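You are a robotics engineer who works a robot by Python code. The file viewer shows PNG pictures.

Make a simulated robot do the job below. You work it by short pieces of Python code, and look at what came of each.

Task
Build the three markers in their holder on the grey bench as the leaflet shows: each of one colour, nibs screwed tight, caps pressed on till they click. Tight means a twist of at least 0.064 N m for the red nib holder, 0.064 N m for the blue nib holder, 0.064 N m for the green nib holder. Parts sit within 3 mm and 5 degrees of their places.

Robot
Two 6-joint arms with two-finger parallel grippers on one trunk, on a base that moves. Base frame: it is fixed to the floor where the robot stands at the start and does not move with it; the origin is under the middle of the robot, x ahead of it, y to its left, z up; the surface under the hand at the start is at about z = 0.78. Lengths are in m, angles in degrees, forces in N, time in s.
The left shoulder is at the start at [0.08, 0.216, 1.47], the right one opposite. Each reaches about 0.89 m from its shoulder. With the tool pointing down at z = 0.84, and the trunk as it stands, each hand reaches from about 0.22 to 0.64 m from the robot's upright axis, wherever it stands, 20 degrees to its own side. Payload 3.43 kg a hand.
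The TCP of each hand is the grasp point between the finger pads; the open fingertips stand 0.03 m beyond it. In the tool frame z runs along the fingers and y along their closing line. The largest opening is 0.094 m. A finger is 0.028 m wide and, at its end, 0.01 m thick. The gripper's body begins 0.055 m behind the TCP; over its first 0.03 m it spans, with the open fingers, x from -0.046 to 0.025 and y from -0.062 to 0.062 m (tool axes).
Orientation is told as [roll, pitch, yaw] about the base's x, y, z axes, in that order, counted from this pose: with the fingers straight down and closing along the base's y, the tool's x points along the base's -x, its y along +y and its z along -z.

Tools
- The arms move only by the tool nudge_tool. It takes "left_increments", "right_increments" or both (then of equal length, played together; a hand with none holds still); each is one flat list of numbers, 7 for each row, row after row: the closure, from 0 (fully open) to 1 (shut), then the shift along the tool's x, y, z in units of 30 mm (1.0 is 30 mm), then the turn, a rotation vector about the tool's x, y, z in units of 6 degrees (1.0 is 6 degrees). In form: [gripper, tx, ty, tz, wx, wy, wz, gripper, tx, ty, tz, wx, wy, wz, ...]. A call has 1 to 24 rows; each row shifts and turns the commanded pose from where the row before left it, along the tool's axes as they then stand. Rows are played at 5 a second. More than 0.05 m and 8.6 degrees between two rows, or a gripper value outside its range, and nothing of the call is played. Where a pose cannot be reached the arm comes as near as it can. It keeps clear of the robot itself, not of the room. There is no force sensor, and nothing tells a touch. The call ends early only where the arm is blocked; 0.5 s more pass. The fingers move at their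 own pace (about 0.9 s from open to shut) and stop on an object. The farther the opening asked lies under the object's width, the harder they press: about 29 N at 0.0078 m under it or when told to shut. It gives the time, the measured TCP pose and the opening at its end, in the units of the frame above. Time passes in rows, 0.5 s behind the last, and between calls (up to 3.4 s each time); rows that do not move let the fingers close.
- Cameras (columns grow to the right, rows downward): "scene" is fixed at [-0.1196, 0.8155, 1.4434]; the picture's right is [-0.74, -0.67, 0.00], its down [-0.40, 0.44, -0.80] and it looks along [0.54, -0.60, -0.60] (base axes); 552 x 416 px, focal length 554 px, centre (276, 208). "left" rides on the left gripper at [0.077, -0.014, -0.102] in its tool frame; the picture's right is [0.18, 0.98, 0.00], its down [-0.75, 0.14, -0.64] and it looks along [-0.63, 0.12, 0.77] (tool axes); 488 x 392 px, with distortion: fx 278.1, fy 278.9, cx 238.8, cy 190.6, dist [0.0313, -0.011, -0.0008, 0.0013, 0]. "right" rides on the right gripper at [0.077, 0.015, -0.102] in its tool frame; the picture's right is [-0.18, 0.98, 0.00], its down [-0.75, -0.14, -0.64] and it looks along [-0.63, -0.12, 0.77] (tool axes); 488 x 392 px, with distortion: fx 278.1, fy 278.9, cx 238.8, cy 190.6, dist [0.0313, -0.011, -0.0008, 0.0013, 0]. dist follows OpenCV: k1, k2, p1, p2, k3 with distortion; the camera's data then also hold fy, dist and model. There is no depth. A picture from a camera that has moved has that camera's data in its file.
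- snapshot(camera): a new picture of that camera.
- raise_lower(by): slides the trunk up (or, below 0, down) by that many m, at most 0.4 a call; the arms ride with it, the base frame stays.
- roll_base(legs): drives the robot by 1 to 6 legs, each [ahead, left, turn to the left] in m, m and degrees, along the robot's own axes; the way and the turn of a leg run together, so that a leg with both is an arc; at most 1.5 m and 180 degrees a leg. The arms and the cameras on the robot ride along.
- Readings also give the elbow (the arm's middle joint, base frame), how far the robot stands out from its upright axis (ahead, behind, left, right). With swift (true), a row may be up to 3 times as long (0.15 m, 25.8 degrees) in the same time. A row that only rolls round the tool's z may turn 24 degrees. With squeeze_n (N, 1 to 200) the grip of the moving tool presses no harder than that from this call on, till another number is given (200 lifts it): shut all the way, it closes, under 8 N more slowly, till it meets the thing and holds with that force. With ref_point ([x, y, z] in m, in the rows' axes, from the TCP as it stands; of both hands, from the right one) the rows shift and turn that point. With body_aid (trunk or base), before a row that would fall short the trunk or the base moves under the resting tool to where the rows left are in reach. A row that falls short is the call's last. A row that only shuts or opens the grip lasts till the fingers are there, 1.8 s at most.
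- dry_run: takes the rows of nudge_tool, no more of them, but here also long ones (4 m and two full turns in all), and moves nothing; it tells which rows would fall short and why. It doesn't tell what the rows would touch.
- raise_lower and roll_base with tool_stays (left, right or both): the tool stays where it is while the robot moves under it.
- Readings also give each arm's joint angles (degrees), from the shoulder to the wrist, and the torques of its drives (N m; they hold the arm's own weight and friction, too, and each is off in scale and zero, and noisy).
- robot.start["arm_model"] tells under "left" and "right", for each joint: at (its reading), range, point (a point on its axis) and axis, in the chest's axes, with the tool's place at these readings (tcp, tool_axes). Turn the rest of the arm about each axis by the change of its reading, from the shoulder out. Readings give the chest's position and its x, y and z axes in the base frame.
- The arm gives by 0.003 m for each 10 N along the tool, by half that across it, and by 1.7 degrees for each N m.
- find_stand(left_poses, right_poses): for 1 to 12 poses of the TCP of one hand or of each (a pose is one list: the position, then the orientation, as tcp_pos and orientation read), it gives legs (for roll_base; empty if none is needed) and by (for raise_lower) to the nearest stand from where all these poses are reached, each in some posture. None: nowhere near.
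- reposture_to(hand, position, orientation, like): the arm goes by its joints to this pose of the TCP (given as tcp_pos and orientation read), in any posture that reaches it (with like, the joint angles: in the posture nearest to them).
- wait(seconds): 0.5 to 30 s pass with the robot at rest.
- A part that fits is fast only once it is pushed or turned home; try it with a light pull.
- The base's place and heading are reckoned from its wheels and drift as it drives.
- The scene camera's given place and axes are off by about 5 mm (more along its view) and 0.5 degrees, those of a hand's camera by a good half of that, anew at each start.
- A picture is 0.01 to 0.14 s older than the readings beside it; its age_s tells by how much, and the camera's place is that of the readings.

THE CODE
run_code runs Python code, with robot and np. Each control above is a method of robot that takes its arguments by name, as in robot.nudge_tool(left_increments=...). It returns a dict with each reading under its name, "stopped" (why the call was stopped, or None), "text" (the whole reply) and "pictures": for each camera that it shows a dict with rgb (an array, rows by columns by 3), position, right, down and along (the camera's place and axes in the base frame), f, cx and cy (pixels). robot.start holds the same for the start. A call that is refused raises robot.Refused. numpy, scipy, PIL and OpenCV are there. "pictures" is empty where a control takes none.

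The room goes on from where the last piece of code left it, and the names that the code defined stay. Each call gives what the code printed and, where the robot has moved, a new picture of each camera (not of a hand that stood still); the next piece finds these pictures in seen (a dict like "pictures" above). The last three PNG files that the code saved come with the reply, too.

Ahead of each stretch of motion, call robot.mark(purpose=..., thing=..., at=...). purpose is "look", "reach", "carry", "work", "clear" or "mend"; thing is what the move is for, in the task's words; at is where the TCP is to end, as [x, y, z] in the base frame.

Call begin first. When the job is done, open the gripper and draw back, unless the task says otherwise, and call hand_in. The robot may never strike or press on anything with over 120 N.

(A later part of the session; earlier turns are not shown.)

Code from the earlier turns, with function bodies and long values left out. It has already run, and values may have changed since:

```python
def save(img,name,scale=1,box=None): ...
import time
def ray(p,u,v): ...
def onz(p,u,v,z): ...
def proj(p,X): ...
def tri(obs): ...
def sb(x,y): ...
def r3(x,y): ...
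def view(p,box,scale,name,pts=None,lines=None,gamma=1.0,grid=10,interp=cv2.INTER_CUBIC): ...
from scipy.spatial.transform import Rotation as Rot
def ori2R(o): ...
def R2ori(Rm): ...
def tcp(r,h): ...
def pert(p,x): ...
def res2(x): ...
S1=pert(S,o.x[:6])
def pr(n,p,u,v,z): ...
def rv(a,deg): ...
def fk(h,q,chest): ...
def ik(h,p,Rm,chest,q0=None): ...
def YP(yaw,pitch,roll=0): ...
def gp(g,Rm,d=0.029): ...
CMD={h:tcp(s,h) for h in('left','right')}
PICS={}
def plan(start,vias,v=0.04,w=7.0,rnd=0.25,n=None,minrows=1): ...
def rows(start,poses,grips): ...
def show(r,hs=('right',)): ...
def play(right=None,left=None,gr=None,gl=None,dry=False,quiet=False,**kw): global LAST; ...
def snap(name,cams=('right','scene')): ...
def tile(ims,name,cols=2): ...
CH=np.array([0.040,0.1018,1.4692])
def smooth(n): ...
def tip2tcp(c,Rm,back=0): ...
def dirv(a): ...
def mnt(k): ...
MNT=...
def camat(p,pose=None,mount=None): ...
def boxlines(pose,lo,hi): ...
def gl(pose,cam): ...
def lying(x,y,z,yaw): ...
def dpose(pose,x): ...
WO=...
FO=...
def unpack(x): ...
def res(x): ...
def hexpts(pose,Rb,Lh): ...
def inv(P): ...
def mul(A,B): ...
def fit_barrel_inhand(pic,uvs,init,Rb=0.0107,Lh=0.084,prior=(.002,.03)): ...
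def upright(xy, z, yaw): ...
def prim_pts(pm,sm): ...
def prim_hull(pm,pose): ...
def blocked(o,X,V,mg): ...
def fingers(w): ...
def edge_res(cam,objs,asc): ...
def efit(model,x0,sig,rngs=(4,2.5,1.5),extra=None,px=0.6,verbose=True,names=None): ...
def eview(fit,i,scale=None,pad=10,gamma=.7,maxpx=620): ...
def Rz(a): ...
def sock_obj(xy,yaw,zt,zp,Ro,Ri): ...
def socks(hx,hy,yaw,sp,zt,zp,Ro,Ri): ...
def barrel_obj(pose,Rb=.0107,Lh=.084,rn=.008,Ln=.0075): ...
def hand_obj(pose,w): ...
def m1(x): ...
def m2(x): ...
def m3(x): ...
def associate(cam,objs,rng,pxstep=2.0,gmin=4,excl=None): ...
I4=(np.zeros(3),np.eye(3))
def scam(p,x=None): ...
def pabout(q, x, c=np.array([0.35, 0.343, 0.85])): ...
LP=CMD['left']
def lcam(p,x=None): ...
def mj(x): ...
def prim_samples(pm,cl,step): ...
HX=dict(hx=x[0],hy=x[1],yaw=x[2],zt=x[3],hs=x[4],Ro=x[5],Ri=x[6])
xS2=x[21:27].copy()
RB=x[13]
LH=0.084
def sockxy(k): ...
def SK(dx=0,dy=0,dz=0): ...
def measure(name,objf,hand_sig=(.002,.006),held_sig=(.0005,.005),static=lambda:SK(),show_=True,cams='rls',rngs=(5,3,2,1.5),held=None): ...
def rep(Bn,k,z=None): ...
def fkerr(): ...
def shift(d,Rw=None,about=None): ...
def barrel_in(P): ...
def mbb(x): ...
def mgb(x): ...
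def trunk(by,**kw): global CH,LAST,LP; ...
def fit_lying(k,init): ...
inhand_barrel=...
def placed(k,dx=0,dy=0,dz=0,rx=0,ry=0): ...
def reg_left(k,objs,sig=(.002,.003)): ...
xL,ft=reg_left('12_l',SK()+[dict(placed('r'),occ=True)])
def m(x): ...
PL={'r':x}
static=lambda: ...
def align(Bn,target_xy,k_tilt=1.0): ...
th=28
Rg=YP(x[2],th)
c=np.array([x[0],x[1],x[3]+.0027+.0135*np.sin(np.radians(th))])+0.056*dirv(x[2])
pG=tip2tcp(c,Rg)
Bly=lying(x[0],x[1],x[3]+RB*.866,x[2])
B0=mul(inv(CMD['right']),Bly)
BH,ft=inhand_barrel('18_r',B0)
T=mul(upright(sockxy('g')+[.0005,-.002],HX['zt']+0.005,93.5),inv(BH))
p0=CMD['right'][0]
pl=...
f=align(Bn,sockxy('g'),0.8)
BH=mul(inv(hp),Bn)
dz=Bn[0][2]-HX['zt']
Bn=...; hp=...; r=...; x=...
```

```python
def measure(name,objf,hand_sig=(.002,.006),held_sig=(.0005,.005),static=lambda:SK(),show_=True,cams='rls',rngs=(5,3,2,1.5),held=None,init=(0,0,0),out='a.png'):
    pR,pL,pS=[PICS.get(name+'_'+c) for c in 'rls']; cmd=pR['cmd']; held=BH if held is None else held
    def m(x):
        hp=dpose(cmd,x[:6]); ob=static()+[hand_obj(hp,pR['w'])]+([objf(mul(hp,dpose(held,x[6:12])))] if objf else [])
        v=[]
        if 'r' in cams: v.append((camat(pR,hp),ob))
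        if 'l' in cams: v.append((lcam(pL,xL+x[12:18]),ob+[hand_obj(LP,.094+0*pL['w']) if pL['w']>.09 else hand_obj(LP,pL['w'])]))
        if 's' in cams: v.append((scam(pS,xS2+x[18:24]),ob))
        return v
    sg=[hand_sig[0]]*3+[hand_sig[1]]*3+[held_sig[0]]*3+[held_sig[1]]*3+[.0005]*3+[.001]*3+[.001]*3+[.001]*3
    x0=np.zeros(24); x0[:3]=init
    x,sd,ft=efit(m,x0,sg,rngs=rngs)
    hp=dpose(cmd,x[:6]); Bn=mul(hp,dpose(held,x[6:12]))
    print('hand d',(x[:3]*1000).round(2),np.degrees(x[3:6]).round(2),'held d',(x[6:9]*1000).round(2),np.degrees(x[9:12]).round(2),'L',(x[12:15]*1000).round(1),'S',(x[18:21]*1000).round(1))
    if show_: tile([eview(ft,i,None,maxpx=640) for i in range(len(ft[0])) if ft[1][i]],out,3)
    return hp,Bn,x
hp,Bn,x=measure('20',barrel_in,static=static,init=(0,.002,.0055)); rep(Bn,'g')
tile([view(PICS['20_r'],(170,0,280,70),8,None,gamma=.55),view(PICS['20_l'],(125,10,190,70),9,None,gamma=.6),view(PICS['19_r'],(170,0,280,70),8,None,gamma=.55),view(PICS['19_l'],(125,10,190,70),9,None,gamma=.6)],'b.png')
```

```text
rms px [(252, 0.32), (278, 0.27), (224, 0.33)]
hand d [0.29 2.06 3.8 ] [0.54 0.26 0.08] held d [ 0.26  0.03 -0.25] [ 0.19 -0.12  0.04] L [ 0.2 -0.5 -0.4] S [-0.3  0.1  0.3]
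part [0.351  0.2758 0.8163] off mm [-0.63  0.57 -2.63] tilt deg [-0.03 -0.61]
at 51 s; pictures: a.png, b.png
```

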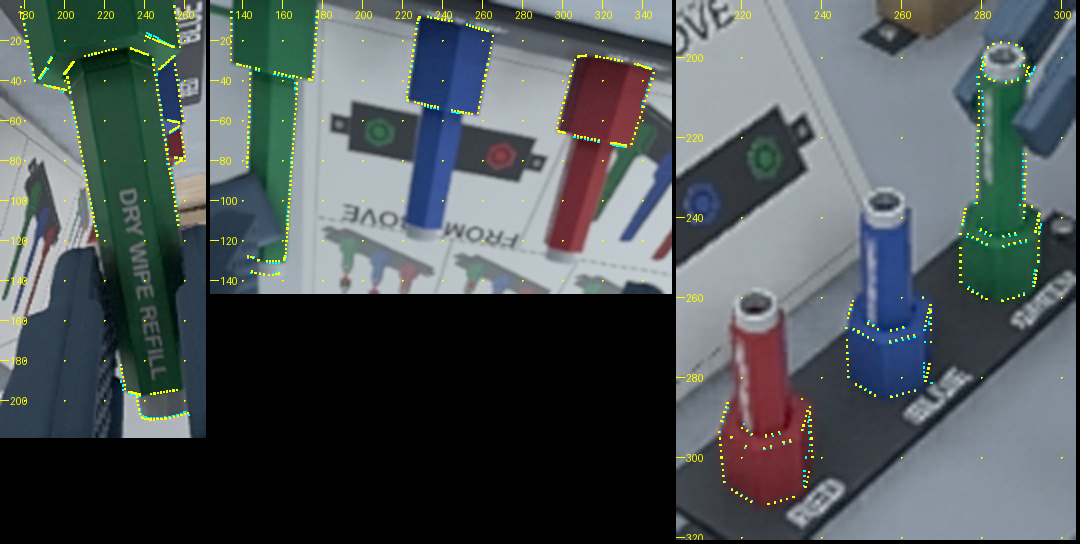

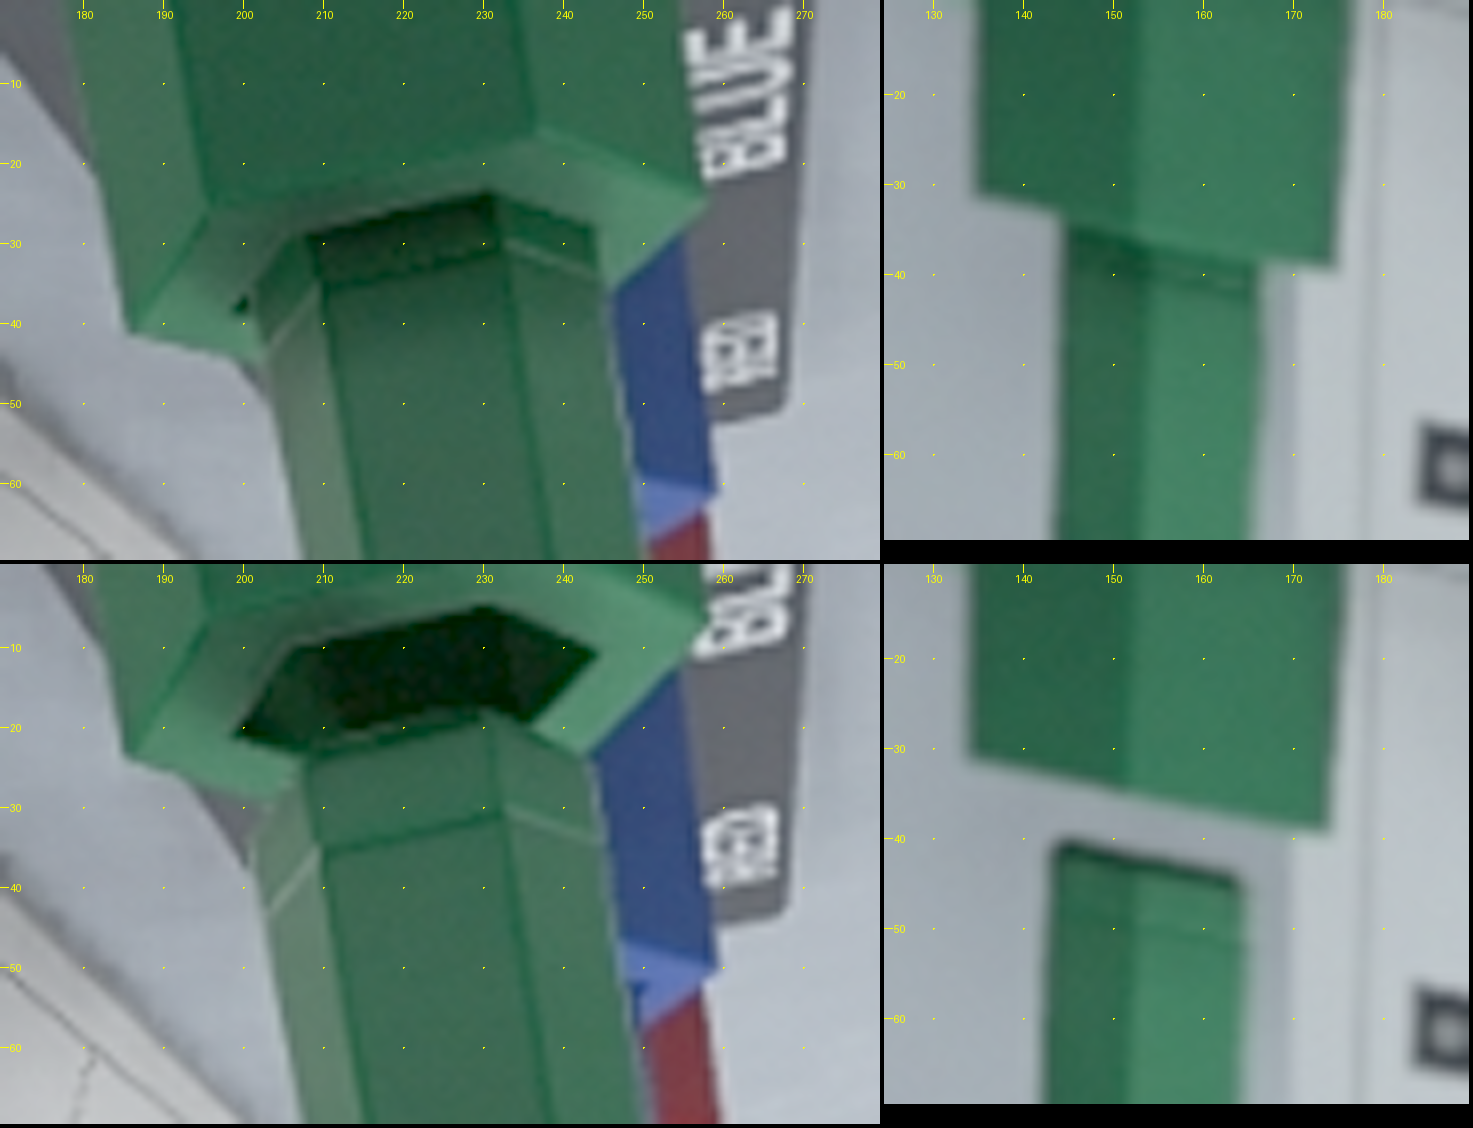

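```python
robot.mark(purpose='mend',thing='green barrel caught at the socket rim',at=list(CMD['right'][0]+[.0008,-.0008,-.002]))
e=[.0008,-.0009]
r=play(right=[shift([e[0]*.6,e[1]*.6,.004]),shift([*e,.004]),shift([*e,.001]),shift([*e,-.002])])
snap('21',('right','left','scene'))
BH=mul(inv(hp),Bn)
hp,Bn,x=measure('21',barrel_in,static=static,init=(0,.0015,.0005)); rep(Bn,'g')
```

```text
right t 52.0 pos [0.3511 0.2444 0.8836] ori [0.4, -61.7, 93.3] w 0.0208 err mm [-2.3 -1.4  3.1] deg [ 0.1  -0.05  0.15]
   q [-36.6, -5.8, 0.0, 84.0, 63.7, -55.6, -84.9] tq [-0.39, 4.98, 0.64, 5.21, 0.63, -0.2, 0.04] chest [0.0394, 0.0998, 1.4465] stopped None
rms px [(250, 0.28), (272, 0.29), (224, 0.32)]
hand d [-0.61  2.46  1.82] [0.33 0.28 0.15] held d [ 0.14 -0.01 -0.07] [0.17 0.08 0.12] L [ 0.2  0.3 -0.6] S [-0.2  0.1  0.3]
part [0.3509 0.2749 0.8121] off mm [-0.75 -0.32 -6.8 ] tilt deg [ 0.01 -0.31]
at 52 s; pictures: scene, right, a.png
```

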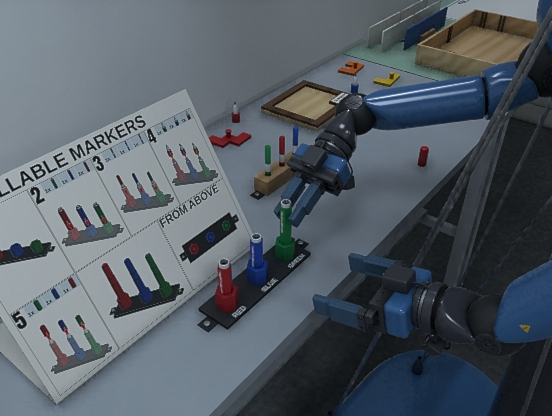

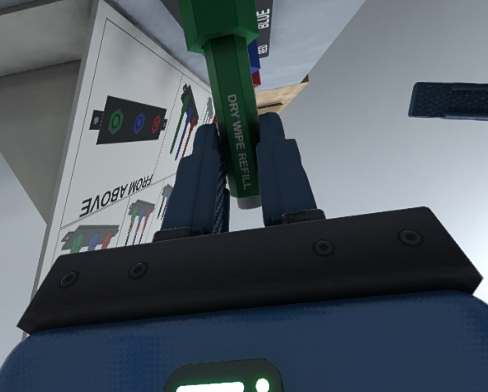

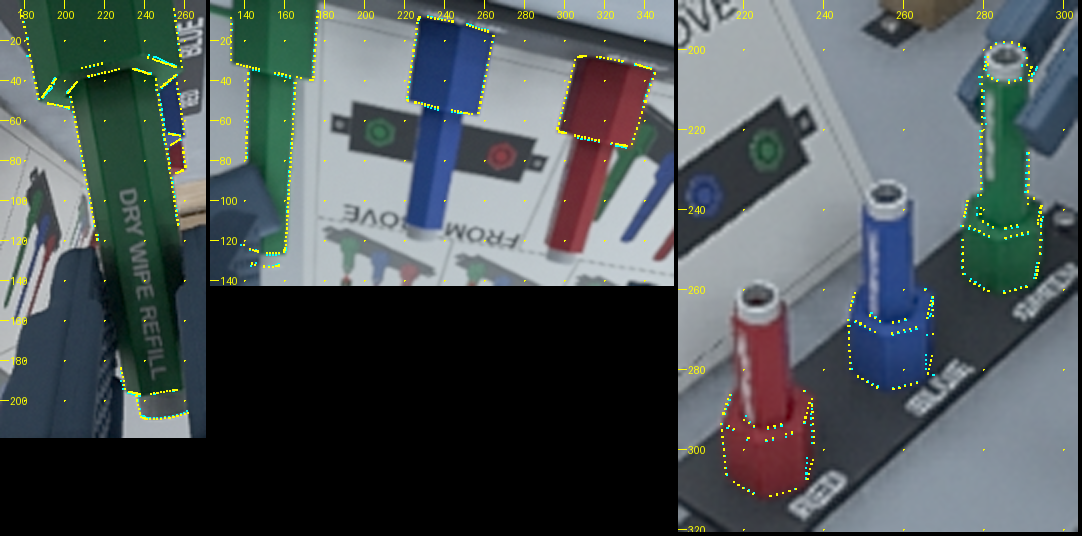

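```python
D=.0262
robot.mark(purpose='work',thing='green barrel into its socket',at=list(CMD['right'][0]+[0,0,-D]))
r=play(right=[shift([.0009,0,-D*u]) for u in(.15,.45,.72,.9,1)])
snap('22',('right','left','scene'))
hp,Bn,x=measure('22',barrel_in,static=static,init=(0,.002,.003),held_sig=(.001,.01)); rep(Bn,'g')
```

```text
right t 53.2 pos [0.3516 0.2437 0.8585] ori [0.5, -62.0, 93.1] w 0.0208 err mm [-2.7 -2.1  4.2] deg [0.4  0.01 0.04]
   q [-36.4, -4.0, 0.0, 77.2, 67.3, -53.9, -90.7] tq [0.58, 4.88, 0.73, 3.58, 0.05, 0.22, -0.06] chest [0.0379, 0.0994, 1.4468] stopped None
rms px [(235, 0.32), (257, 0.32), (208, 0.33)]
hand d [-1.08  1.96  3.24] [0.69 0.17 0.27] held d [ 0.2  -0.14 -0.45] [0.43 0.48 0.2 ] L [-0.1 -0.2 -0.4] S [ 0.   0.1 -0. ]
part [0.3515 0.2745 0.7876] off mm [ -0.1   -0.73 -31.29] tilt deg [-0.18 -0.27]
at 53 s; pictures: scene, right, a.png
```

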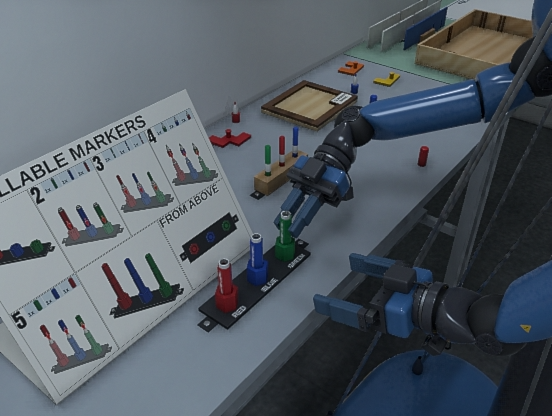

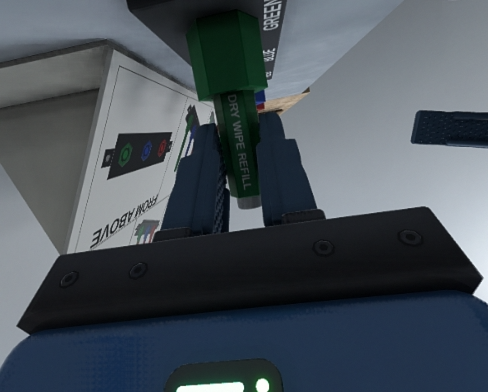

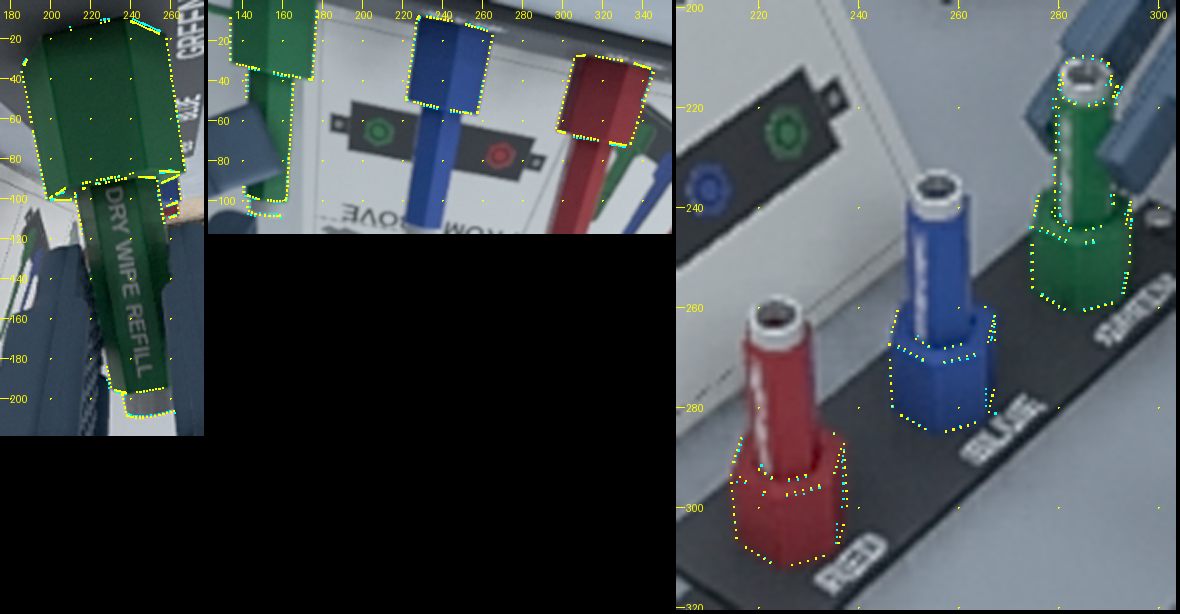

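```python
def blob(p,u,v,r=9):
    img=p['rgb'].astype(float).mean(2); y,x=np.mgrid[int(v)-r:int(v)+r+1,int(u)-r:int(u)+r+1]; a=img[y,x]; m=(x-u)**2+(y-v)**2<=r*r
    lo=np.percentile(a[m],15); hi=np.percentile(a[m],85); w=np.clip((a-lo-.2*(hi-lo))/(.3*(hi-lo)),0,1)*m
    return round((w*x).sum()/w.sum(),2),round((w*y).sum()/w.sum(),2)
SCR={'h2':{'12_r':blob(PICS['12_r'],376.5,167,11),'13_r':blob(PICS['13_r'],402.5,183,12),'2_l':blob(PICS['2_l'],138.2,46.3,8),'1_l':blob(PICS['1_l'],237,106.5,7),'0_s':(300.2,242.2)},
     'h1':{'2_l':blob(PICS['2_l'],383.7,79.7,8),'1_l':blob(PICS['1_l'],446.7,131.5,7),'0_s':(206.3,322.7)},
     'k1':{'12_r':blob(PICS['12_r'],109,118,11),'13_r':blob(PICS['13_r'],91,128,12),'0_s':(256.8,193.7),'1_l':blob(PICS['1_l'],180,201,4)},
     'k2':{'2_r':blob(PICS['2_r'],325,26.3,8),'0_r':blob(PICS['0_r'],423,48,7)}}
print(SCR)
WO2={k:dict(v) for k,v in WO.items()}; WO2.update(SCR)
for n,uv in dict(ft=(317,124),f2=(357,96),fb=(317,130.8),gn=(372.9,104.5),rk=(307.4,154.2),rk2=(299.5,150.3)).items(): WO2[n]['0_s']=uv
WO2['ft']['6_r']=(88.5,8.3); 
del WO2['ft']['6_r']
PK=['0_r','2_r','3_r','4_r','5_r','7_r','8_r','9_r','12_r','13_r','14_r','17_r','19_r','1_l','2_l']
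M0={'right':MNT['right'],'left':MNT['left']}
names=list(WO2); X0=np.array([tri([((S1 if k=='0_s' else camat(PICS[k])),*uv) for k,uv in ob.items()])[0] for ob in WO2.values()])
par={}; x0=[];sg=[]
def add(n,v,s_):
    v=np.atleast_1d(v).astype(float); par[n]=slice(len(x0),len(x0)+len(v)); x0.extend(v); sg.extend(np.broadcast_to(s_,v.shape))
add('mr',np.zeros(6),[.004]*3+[.006]*3); add('ml',np.zeros(6),[.004]*3+[.006]*3); add('sc',np.zeros(6),[.005]*3+[.005]*3)
for k in PK: add(k,np.zeros(6),([.004,.004,.001] if k in('0_r','1_l') else ([.003,.003,.001] if k=='2_l' else [.0008]*3))+[.0025]*3)
add('H',[.347,.346,3.5,.075,.818,.0315,.0184,.0115],[.004,.004,.3,.0005,.003,.001,.0002,.0002])
add('zb',.779,.004); add('bar',[.0108,.084],[.0003,.001])
add('b3',[.4443,-.1526,81.6],[.004,.004,1]); add('b5',[.5203,-.1199,106.7],[.004,.004,1]); add('bb',[.4375,.1315,90.3],[.004,.004,1]); add('bg',[.3695,-.2902,-51.5],[.004,.004,1])
add('fin',[.0135,-.0135,.03,0.0003],[.001,.001,.004,.0005]); add('X',X0.ravel(),.01)
def camsof(x):
    mm={'right':dpose(M0['right'],x[par['mr']]),'left':dpose(M0['left'],x[par['ml']])}
    C={k:camat(PICS[k],dpose(PICS[k]['cmd'],x[par[k]]),mm[PICS[k]['cam']]) for k in PK}; C['0_s']=scam(PICS['0_s'],x[par['sc']]); return mm,C
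def gmodel(x):
    mm,C=camsof(x); H=x[par['H']]; sk=socks(H[0],H[1],H[2],H[3],H[4],H[4]-H[5],H[6],H[7]); zb=x[par['zb']][0]; Rb,Lh=x[par['bar']]
    B={n:barrel_obj(lying(*x[par[n]][:2],zb+Rb*.866,x[par[n]][2]),Rb,Lh) for n in('b3','b5','bb','bg')}
    def H_(k,held=False):
        hp=dpose(PICS[k]['cmd'],x[par[k]]); o=hand_obj(hp,PICS[k]['w'])
        if held: o=dict(o,prims=o['prims']+[dict(k='box',lo=(-.04,-.0125,0),hi=(.02,.0125,.05))])
        return o
    def held(k,P): return dict(barrel_obj(mul(dpose(PICS[k]['cmd'],x[par[k]]),P),Rb+.0005,Lh),occ=True)
    v=[(C['3_r'],[B['b3'],H_('3_r')]),(C['5_r'],[B['b5'],H_('5_r')]),(C['12_r'],[B['bb'],H_('12_r')]),(C['17_r'],[B['bg'],H_('17_r')]),
       (C['7_r'],sk+[H_('7_r')]),(C['1_l'],sk+[B['bb'],H_('1_l')]),(C['2_l'],sk+[H_('2_l')]),(C['0_s'],sk+[B['b3'],B['bg']])]
    for k,P in(('8_r',Pr),('9_r',Pr),('14_r',Pb),('19_r',Pg)): v.append((C[k],sk+[H_(k),held(k,P)]))
    return v
def thp(th): 
    R_=YP(90,th); return mul(inv((tip2tcp([0,.056,0],R_),R_)),lying(0,0,0,90))
Pr,Pb,Pg=thp(32),thp(24),thp(28)
FO2=FO+[(.0211,1,1,(258.2,114.3))][:0]
def gextra(x):
    mm,C=camsof(x); X=x[par['X']].reshape(-1,3); r=[]
    for ob,Xi in zip(WO2.values(),X):
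        for k,uv in ob.items(): r.append((proj(C[k],Xi)[0]-uv)/.5)
    fx0,fx1,fz,fw=x[par['fin']]; ct=camat(PICS['4_r'],I4,mm['right'])
    for w,sy,sx,uv in FO: r.append((proj(ct,[fx0 if sx>0 else fx1,sy*(w/2+fw),fz])[0]-uv)/1.0)
    I=names.index; zb=x[par['zb']][0]
    r.append([(X[I('fb'),2]-zb)/.0007]+[(X[I('ft'),2]-X[I(n),2])/.0005 for n in('fj','fi','f2')]+[(X[I('h2'),2]-X[I(n),2])/.0005 for n in('h1','k1','k2')])
    return np.concatenate(r)
t0=time.time()
def efit2(model,x0,sig,rngs,extra,px=1.0,its=3,z=None):
    x0=np.array(x0,float);sig=np.array(sig,float);z=np.zeros(len(x0)) if z is None else z
    for rng in rngs:
        vs=model(x0+z*sig); asc=[associate(v[0],v[1],rng) for v in vs]
        def f(z):
            x=x0+z*sig; return np.concatenate([z]+[edge_res(v[0],v[1],a)/px for v,a in zip(model(x),asc)]+[extra(x)])
        for it in range(its):
            r0=f(z); J=np.stack([(f(z+1e-3*e)-r0)/1e-3 for e in np.eye(len(z))],1); dz=np.linalg.lstsq(J,-r0,rcond=None)[0]
            for a in(1,.5,.25,.1):
                if (f(z+a*dz)**2).sum()<(r0**2).sum(): z=z+a*dz; break
        print(rng,round((f(z)**2).sum(),1),len(r0),round(time.time()-t0))
    x=x0+z*sig; return x,np.sqrt(np.diag(np.linalg.inv(J.T@J)))*sig,(model(x),asc),z
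xg,sdg,ftg,zg=efit2(gmodel,x0,sg,(6,4,2.5,1.5),gextra,its=2)
for n in par:
    if n!='X': print(n,(xg[par[n]]*1000).round(1),(sdg[par[n]]*1000).round(1) if n not in PK else '')
print(dict(zip(names,xg[par['X']].reshape(-1,3).round(4))))
print([(len(r),round(float(np.sqrt((r**2).mean())),2)) for r in [edge_res(v[0],v[1],a) for v,a in zip(*ftg)]]); print(gextra(xg).round(1))
```

```text
{'h2': {'12_r': (np.float64(375.87), np.float64(166.75)), '13_r': (np.float64(402.57), np.float64(182.61)), '2_l': (np.float64(138.36), np.float64(46.21)), '1_l': (np.float64(237.13), np.float64(106.51)), '0_s': (300.2, 242.2)}, 'h1': {'2_l': (np.float64(383.96), np.float64(79.97)), '1_l': (np.float64(447.87), np.float64(132.45)), '0_s': (206.3, 322.7)}, 'k1': {'12_r': (np.float64(108.61), np.float64(117.34)), '13_r': (np.float64(90.98), np.float64(127.57)), '0_s': (256.8, 193.7), '1_l': (np.float64(179.73), np.float64(202.05))}, 'k2': {'2_r': (np.float64(324.58), np.float64(26.26)), '0_r': (np.float64(422.74), np.float64(48.21))}}
6 1598.8 2757 5
4 701.3 2834 11
2.5 439.9 2818 19
1.5 312.5 2779 25
mr [ 2.1 -0.5 -2.2 -2.9 -5.8 -2. ] [0.6 0.4 0.7 2.1 2.  2. ]
ml [-1.   1.8  0.3  1.2  0.5 -3.4] [2.2 2.2 1.1 3.  3.8 2.5]
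sc [-4.6  5.   4.8  1.   1.3  2.3] [1.7 1.9 2.1 2.3 3.5 1.5]
0_r [-1.  -0.3 -1.1 -2.9  0.5  2.1] 
2_r [ 0.1  0.6  0.2  1.3 -0.2  3.4] 
3_r [ 0.7 -0.6  0.1 -0.5 -1.2 -1.2] 
4_r [-0.5 -0.1 -0.3  0.3  0.7 -0.3] 
5_r [-0.3 -0.7 -0.2 -0.4  0.1 -0.6] 
7_r [-0.9 -0.1  0.5  1.   1.8 -1.3] 
8_r [ 0.5 -0.5 -0.6 -0.4 -0.1 -0.2] 
9_r [ 0.3 -0.4 -0.9 -0.6  0.5 -0.2] 
12_r [-0.3  0.1  0.4 -0.2  0.3 -0.4] 
13_r [ 0.3  1.4  0.6  0.3 -0.   0.1] 
14_r [-0.1 -0.1  0.8  1.8  0.9  0.3] 
17_r [-0.4  0.  -0.1 -0.   0.1  0.2] 
19_r [ 0.8  0.5  0.2 -0.6  0.   0.4] 
1_l [ 0.6 -1.7  0.9 -0.  -0.2 -0.4] 
2_l [ 1.   1.9 -0.9 -0.2  0.3  1. ] 
H [ 347.5  346.  3541.7   75.3  818.8   31.7   18.5   11.5] [  0.4   0.7 105.6   0.2   0.5   0.4   0.1   0.1]
zb [780.2] [0.8]
bar [10.7 83.5] [0.1 0.3]
b3 [  444.9  -151.7 81541.5] [  0.5   0.7 240.1]
b5 [   519.5   -119.9 106692.8] [  0.5   0.6 214.2]
bb [  436.9   130.7 90320.3] [  0.5   0.6 197.3]
bg [   369.5   -290.4 -51557.9] [  0.8   0.8 221.7]
fin [ 14.2 -13.2  28.7   0.8] [0.5 0.7 1.1 0.3]
{'ft': array([ 0.5893, -0.1191,  0.7999]), 'fb': array([ 0.5897, -0.1195,  0.7809]), 'fj': array([ 0.6088, -0.1166,  0.7999]), 'fi': array([ 0.6108, -0.1359,  0.7999]), 'f2': array([ 0.6109, -0.3129,  0.7999]), 'gn': array([ 0.5139, -0.238 ,  0.8331]), 'rk': array([0.5079, 0.0159, 0.8121]), 'rk2': array([0.5421, 0.017 , 0.8145]), 'h2': array([0.3547, 0.2236, 0.7842]), 'h1': array([0.3399, 0.4687, 0.7845]), 'k1': array([0.5186, 0.1674, 0.7841]), 'k2': array([0.5265, 0.0043, 0.7843])}
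[(138, 0.19), (190, 0.26), (200, 0.29), (199, 0.27), (231, 0.18), (387, 0.21), (379, 0.22), (336, 0.29), (78, 0.22), (104, 0.19), (117, 0.23), (134, 0.2)]
[ 0.7  2.6  1.2 -0.3 -0.6 -0.4  1.4  0.3  1.   2.3  1.1  1.5  0.4 -1.3  0.8  0.4  0.9  0.3 -2.3 -1.3 -0.9 -1.   0.3  1.6 -0.6  1.2 -1.2 -0.3  0.8
  0.5  0.7 -0.7  0.9 -0.3 -0.6 -0.3 -0.3 -0.7  0.6 -0.6 -0.4  0.4  0.4 -0.9 -0.7  0.3  0.8  0.3  0.8  1.2  0.7  0.2 -0.2  0.4  1.8  0.7 -1.6 -1.8
 -0.3 -1.3 -7.1 -4.1 -0.2 -0.   0.1  0.3 -0.2 -0.1  0.   0.1  0.6 -0.6  0.7  0.4 -0.9 -0.9 -0.2  0.1  0.4 -0.1 -0.2  0.3 -0.1 -0.6 -0.6  0.   0.4
 -0.1 -0.5 -0.  -0.6 -0.7  0.6  0.2  0.1  0.7 -0.8 -1.2  0.4  0.1 -0.   1.1  0.3  0.   0.2 -0.1 -0.   0.3  1.   0.1  0.1  0.1 -0.5  0.2 -0.2]
at 53 s; pictures: none, as the robot has not moved
```

```python
mm,C=camsof(xg); MNT['right']=mm['right']; MNT['left']=mm['left']; H=xg[par['H']]
HX=dict(hx=H[0],hy=H[1],yaw=H[2],zt=H[4],hs=H[5],Ro=H[6],Ri=H[7]); ZF=HX['zt']-HX['hs']; ZB=0.7802; RB,LH=0.0107,0.0836
xS2=xg[par['sc']].copy(); xL=np.zeros(6)
def m(x): return [(lcam(PICS['17_l'],x),SK()+[dict(placed('r'),occ=True),dict(placed('b'),occ=True)])]
xL,sd,ft=efit(m,[0,0,0,0,0,0],[.004]*3+[.004]*3,rngs=(7,4,2.5,1.5),names='x y z rx ry rz'.split())
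def m(x): return [(scam(PICS['17_s'],xS2+x),SK()+[dict(placed('r'),occ=True),dict(placed('b'),occ=True)])]
x,sd,ft=efit(m,np.zeros(6),[.001]*3+[.001]*3,names='x y z rx ry rz'.split())
def tilted(x,y,z,rx,ry): return np.array([x,y,z]),Rot.from_rotvec([rx,ry,0]).as_matrix()
def refill_top(P,r=.0058,vis=.066,bot=0):  # frame at the top, body below
    return dict(pose=P,prims=[dict(k='cyl',r=r,z0=-vis,z1=0,bot=bot,top=2)])
def m(x):
    ob=[refill_top(tilted(*x[i*2:i*2+2],x[6],*x[8+i*2:10+i*2]),x[7]) for i in range(3)]
    return [(C['2_r'],ob[1:]),(C['12_r'],ob[:1]),(scam(PICS['17_s'],xS2),ob),(lcam(PICS['17_l'],xL+x[14:20]),ob[:2])]
x,sd,ft=efit(m,[.521,.1305,.5237,.0855,.5265,.0405,.882,.0058]+[0]*12,[.003]*6+[.003,.0005]+[.02]*6+[.001]*3+[.003]*3,rngs=(6,4,2.5,1.5),names='gx gy rx ry bx by zt r grx gry rrx rry brx bry'.split())
REF={'g':x[0:2].copy(),'r':x[2:4].copy(),'b':x[4:6].copy()}; ZR=x[6]; RR=x[7]
tile([eview(ft,i) for i in range(4)],'a.png',2)
view(PICS['22_s'],(210,195,300,275),12,'b.png',gamma=.8)
```

```text
rms px [(199, 0.28)]
x=0.0019±0.0004; y=0.0014±0.0001; z=-0.0022±0.0001; rx=-0.0011±0.0009; ry=-0.0019±0.0036; rz=0.0002±0.0033
rms px [(190, 0.25)]
x=0.0001±0.0005; y=-0.0002±0.0005; z=-0.0002±0.0006; rx=0.0001±0.0010; ry=0.0002±0.0010; rz=0.0001±0.0009
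rms px [(103, 0.27), (42, 0.4), (103, 0.4), (70, 0.29)]
gx=0.5213±0.0006; gy=0.1315±0.0004; rx=0.5209±0.0001; ry=0.0870±0.0002; bx=0.5243±0.0002; by=0.0407±0.0003; zt=0.8790±0.0004; r=0.0059±0.0000; grx=-0.0047±0.0079; gry=0.0046±0.0145; rrx=0.0009±0.0072; rry=-0.0094±0.0051; brx=0.0232±0.0091; bry=-0.0116±0.0060
at 53 s; pictures: a.png, b.png
```

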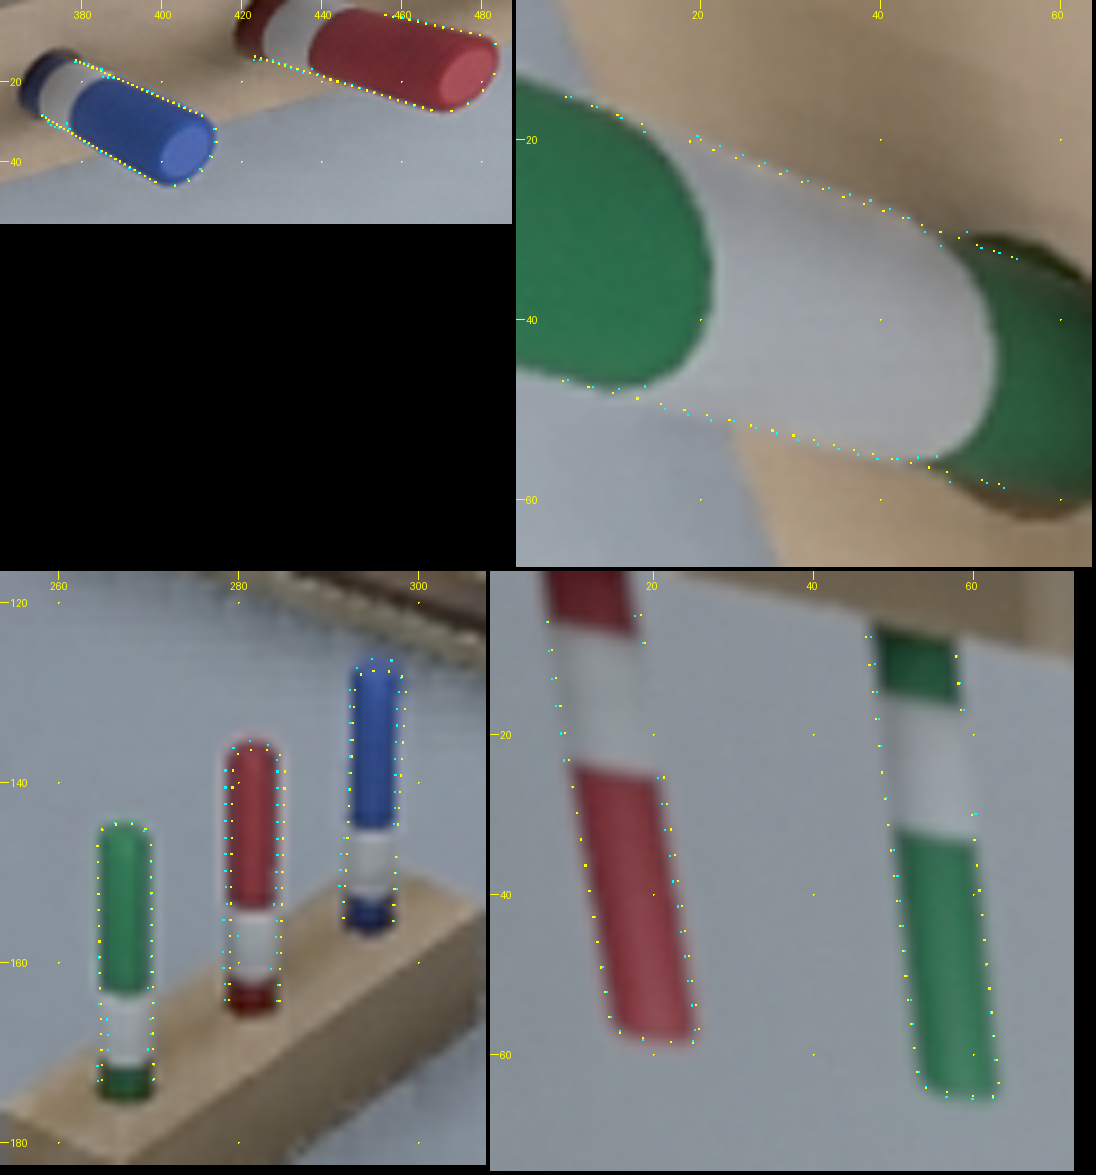

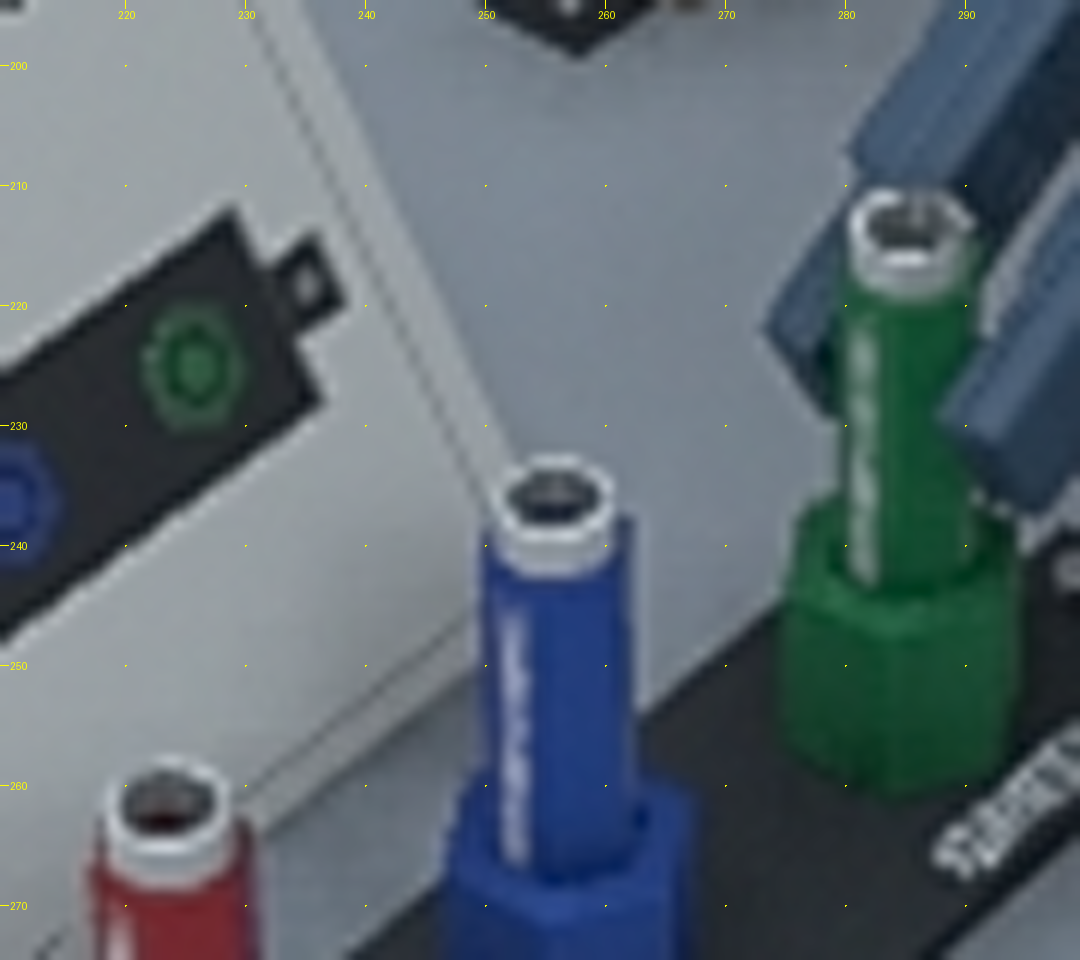

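```python
FZ=0.0287; FX=0.0005
def at_tip(c,Rm): return np.array(c,float)-Rm@[FX,0,FZ],Rm
p0=CMD['right'][0]; rel=[shift([0,0,.0025])]*2
Rg=YP(80,-8); PB=at_tip([*REF['r'],.880+.010],Rg)
pl=plan(rel[-1],[(p0+[0.004,-0.04,0.035],YP(92,-56)),(np.array([.46,.115,.945]),YP(84,-22)),PB],v=.04,w=7.5)
for p_,R_ in pl: print(p_.round(3),R2ori(R_).round(0),(p_+R_@[0,0,.03]).round(3),(p_+R_@MNT['right'][0]).round(3))
r=play(right=rel+pl,dry=True)
if 'short' not in r['text']:
    robot.mark(purpose='clear',thing='green barrel',at=list(rel[0][0]))
    r=play(right=rel,gr=[1.0,.6],quiet=True)
    robot.mark(purpose='reach',thing='red refill',at=list(PB[0]))
    r=play(right=pl,gr=[.6]*4+[.66]*(len(pl)-4))
    snap('23',('right','left','scene'))
    view(PICS['23_r'],(170,20,310,200),6,'a.png',gamma=.8)
```

```text
[0.355 0.234 0.866] [  0. -60.  93.] [0.354 0.26  0.851] [0.35  0.106 0.852]
[0.359 0.213 0.883] [  0. -57.  92.] [0.358 0.238 0.867] [0.352 0.084 0.877]
[0.375 0.191 0.898] [  1. -51.  90.] [0.374 0.214 0.879] [0.364 0.062 0.905]
[0.395 0.173 0.91 ] [  1. -44.  89.] [0.396 0.193 0.888] [0.382 0.046 0.932]
[0.416 0.154 0.921] [  1. -37.  87.] [0.417 0.172 0.897] [0.399 0.031 0.959]
[0.437 0.136 0.932] [  0. -30.  86.] [0.438 0.15  0.906] [0.417 0.019 0.985]
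[0.46  0.118 0.939] [  0. -23.  84.] [0.461 0.129 0.911] [0.437 0.009 1.005]
[0.486 0.101 0.933] [  0. -16.  82.] [0.487 0.109 0.904] [0.461 0.002 1.012]
[0.509 0.089 0.923] [  0. -11.  81.] [0.51  0.095 0.894] [ 0.482 -0.002  1.011]
[0.52  0.084 0.918] [ 0. -8. 80.] [0.521 0.088 0.889] [ 0.493 -0.003  1.011]
DRY 12 every row is in reach
right t 56.5 pos [0.5183 0.0812 0.9216] ori [0.2, -7.9, 79.7] w 0.0318 err mm [-2.  -2.4  3.1] deg [-0.06  0.21 -0.27]
   q [-23.4, 11.9, 0.0, 89.3, 6.8, -96.9, -55.4] tq [-0.18, 9.55, 0.68, 5.72, 0.04, 0.06, 0.04] chest [0.0396, 0.0996, 1.4467] stopped None
at 57 s; pictures: scene, right, a.png
```

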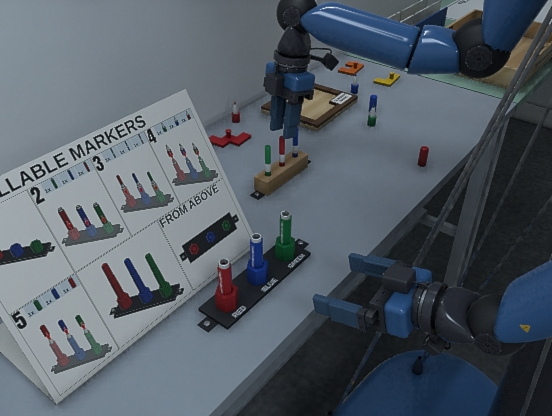

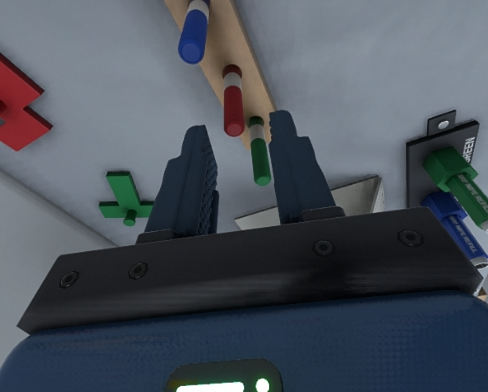

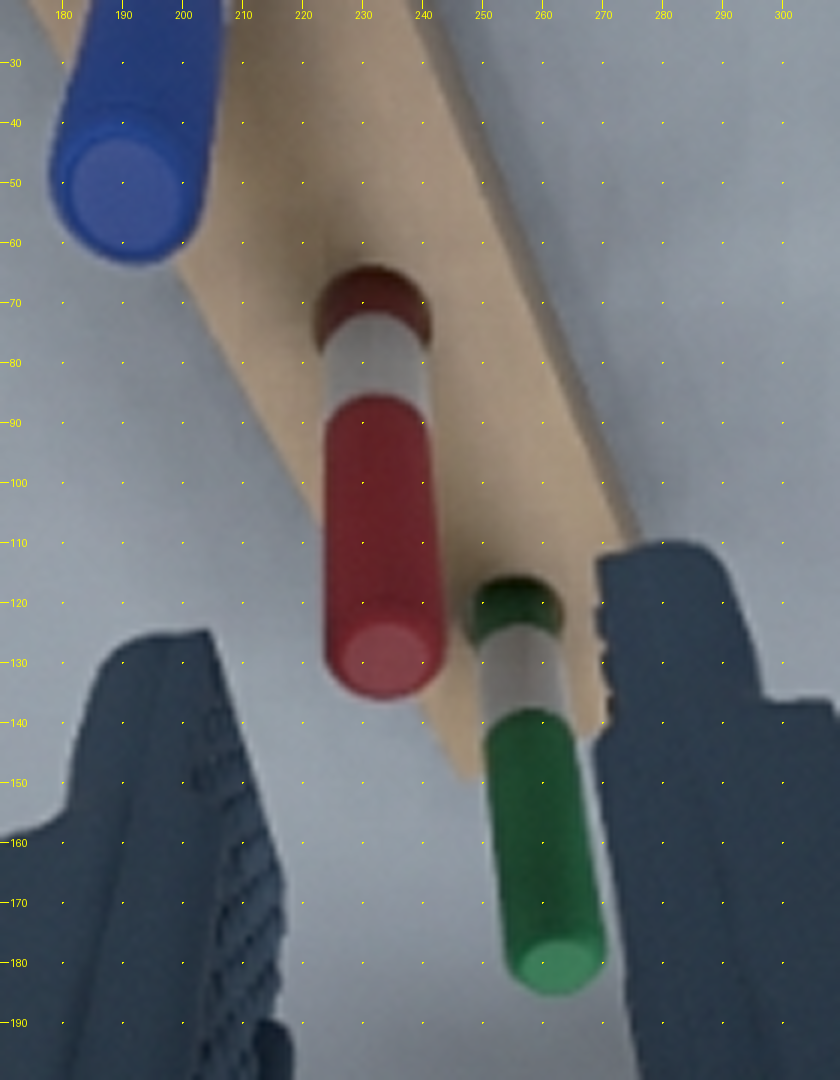

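```python
RF=dict(r=.0057,ch=.0028,rt=.0042,L=.095)
def refill_obj(P,vis=.066,bot=False,**k):
    d=dict(RF,**k); L=d['L'] if bot else vis
    pr_=[dict(k='cyl',r=d['r'],z0=-L+(d['ch'] if bot else 0),z1=-d['ch'],bot=2 if bot else 0,top=2),dict(k='cyl',r=d['r'],r1=d['rt'],z0=-d['ch'],z1=0,bot=0,top=1,side=1)]
    if bot: pr_.append(dict(k='cyl',r=d['rt'],r1=d['r'],z0=-L,z1=-L+d['ch'],bot=2,top=0,side=1))
    return dict(pose=P,prims=pr_)
p=PICS['23_r']
def m(x):
    ob=[refill_obj(tilted(*x[i*2:i*2+2],x[6],*x[8+i*2:10+i*2]),r=x[7],ch=x[20],rt=x[21]) for i in range(3)]; hp=dpose(p['cmd'],x[22:28])
    return [(camat(p,hp),ob+[hand_obj(hp,p['w'])]),(C['2_r'],ob[1:]),(scam(PICS['17_s'],xS2),ob),(lcam(PICS['17_l'],xL+x[14:20]),ob[:2])]
x,sd,ft=efit(m,[*REF['g'],*REF['r'],*REF['b'],.881,.0057]+[0]*12+[.0028,.0042]+[0]*6,[.003]*6+[.003,.0005]+[.02]*6+[.001]*3+[.003]*3+[.001,.0005]+[.001]*3+[.002]*3,rngs=(6,4,2.5,1.5),names='gx gy rx ry bx by zt r grx gry rrx rry brx bry'.split()+['']*6+'ch rt hx hy hz'.split())
REF={'g':x[0:2].copy(),'r':x[2:4].copy(),'b':x[4:6].copy()}; RT={'g':x[8:10].copy(),'r':x[10:12].copy(),'b':x[12:14].copy()}; ZR=x[6]; RF.update(r=x[7],ch=x[20],rt=x[21]); dh=x[22:25].copy()
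tile([eview(ft,i) for i in range(4)],'a.png',2)
```

```text
rms px [(322, 0.3), (126, 0.36), (114, 0.36), (84, 0.31)]
gx=0.5183±0.0002; gy=0.1341±0.0003; rx=0.5214±0.0001; ry=0.0878±0.0002; bx=0.5247±0.0001; by=0.0415±0.0002; zt=0.8785±0.0003; r=0.0059±0.0000; grx=0.0030±0.0062; gry=-0.0045±0.0038; rrx=0.0098±0.0060; rry=-0.0062±0.0032; brx=0.0025±0.0061; bry=-0.0015±0.0045; ch=0.0008±0.0002; rt=0.0056±0.0001; hx=-0.0030±0.0002; hy=0.0018±0.0002; hz=0.0011±0.0004
at 57 s; pictures: a.png
```

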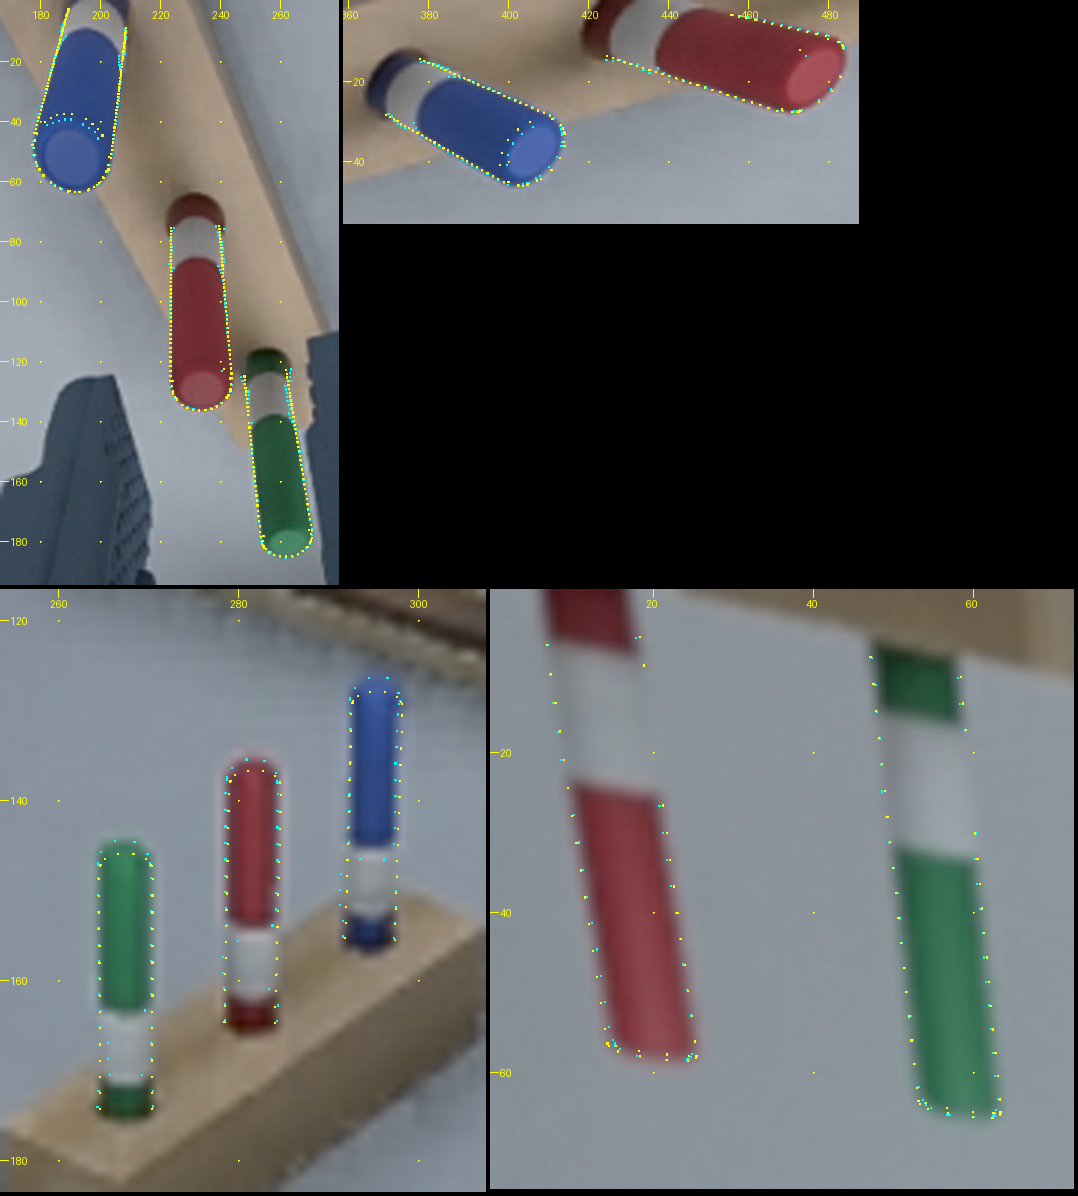

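```python
RF=dict(r=.0058,ch=.0018,rt=.0046,L=.097)
def refill_obj(P,vis=.064,bot=False,**k):
    d=dict(RF,**k); L=d['L'] if bot else vis
    pr_=[dict(k='cyl',r=d['r'],z0=-L+(d['ch'] if bot else 0),z1=-d['ch'],bot=2 if bot else 0,top=2),dict(k='cyl',r=d['r'],r1=d['rt'],z0=-d['ch'],z1=0,bot=0,top=2,side=0),dict(k='circ',r=.0042,z0=0,on=1)]
    if bot: pr_.append(dict(k='cyl',r=d['rt'],r1=d['r'],z0=-L,z1=-L+d['ch'],bot=2,top=0,side=0))
    return dict(pose=P,prims=pr_)
def m(x):
    ob=[refill_obj(tilted(*x[i*2:i*2+2],x[6],*x[8+i*2:10+i*2]),r=x[7]) for i in range(3)]; hp=dpose(p['cmd'],x[20:26])
    return [(camat(p,hp),ob+[hand_obj(hp,p['w'])]),(camat(PICS['2_r'],dpose(PICS['2_r']['cmd'],x[26:32])),ob[1:]),(scam(PICS['17_s'],xS2),ob),(lcam(PICS['17_l'],xL+x[14:20]),ob[:2])]
x,sd,ft=efit(m,[*REF['g'],*REF['r'],*REF['b'],.880,.0058]+[0]*24,[.003]*6+[.003,.0003]+[.02]*6+[.001]*3+[.003]*3+([.001]*3+[.002]*3)*2,rngs=(6,4,2.5,1.5),names='gx gy rx ry bx by zt r grx gry rrx rry brx bry'.split()+['']*6+'hx hy hz'.split())
REF={'g':x[0:2].copy(),'r':x[2:4].copy(),'b':x[4:6].copy()}; ZR=x[6]; RF['r']=x[7]; dh=x[20:23].copy(); print(x[20:])
tile([eview(ft,i) for i in range(4)],'a.png',2)
hp=dpose(p['cmd'],x[20:26]); print('refill top in tool',mul(inv(hp),tilted(*REF['r'],ZR,0,0))[0])
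```

```text
rms px [(325, 0.3), (125, 0.32), (98, 0.18), (76, 0.28)]
gx=0.5204±0.0004; gy=0.1322±0.0005; rx=0.5235±0.0004; ry=0.0863±0.0005; bx=0.5266±0.0004; by=0.0402±0.0005; zt=0.8808±0.0005; r=0.0058±0.0000; grx=0.0043±0.0065; gry=-0.0048±0.0041; rrx=-0.0015±0.0060; rry=-0.0030±0.0034; brx=-0.0065±0.0068; bry=0.0045±0.0052; hx=-0.0008±0.0004; hy=0.0008±0.0005; hz=0.0011±0.0005
[-0.00079493  0.00077028  0.00109985  0.0008711  -0.00003665 -0.00042424  0.00203818  0.00063926 -0.00044533 -0.00024532 -0.00096031 -0.0009683 ]
refill top in tool [ 0.00289072 -0.00355192  0.0387756 ]
at 57 s; pictures: a.png
```

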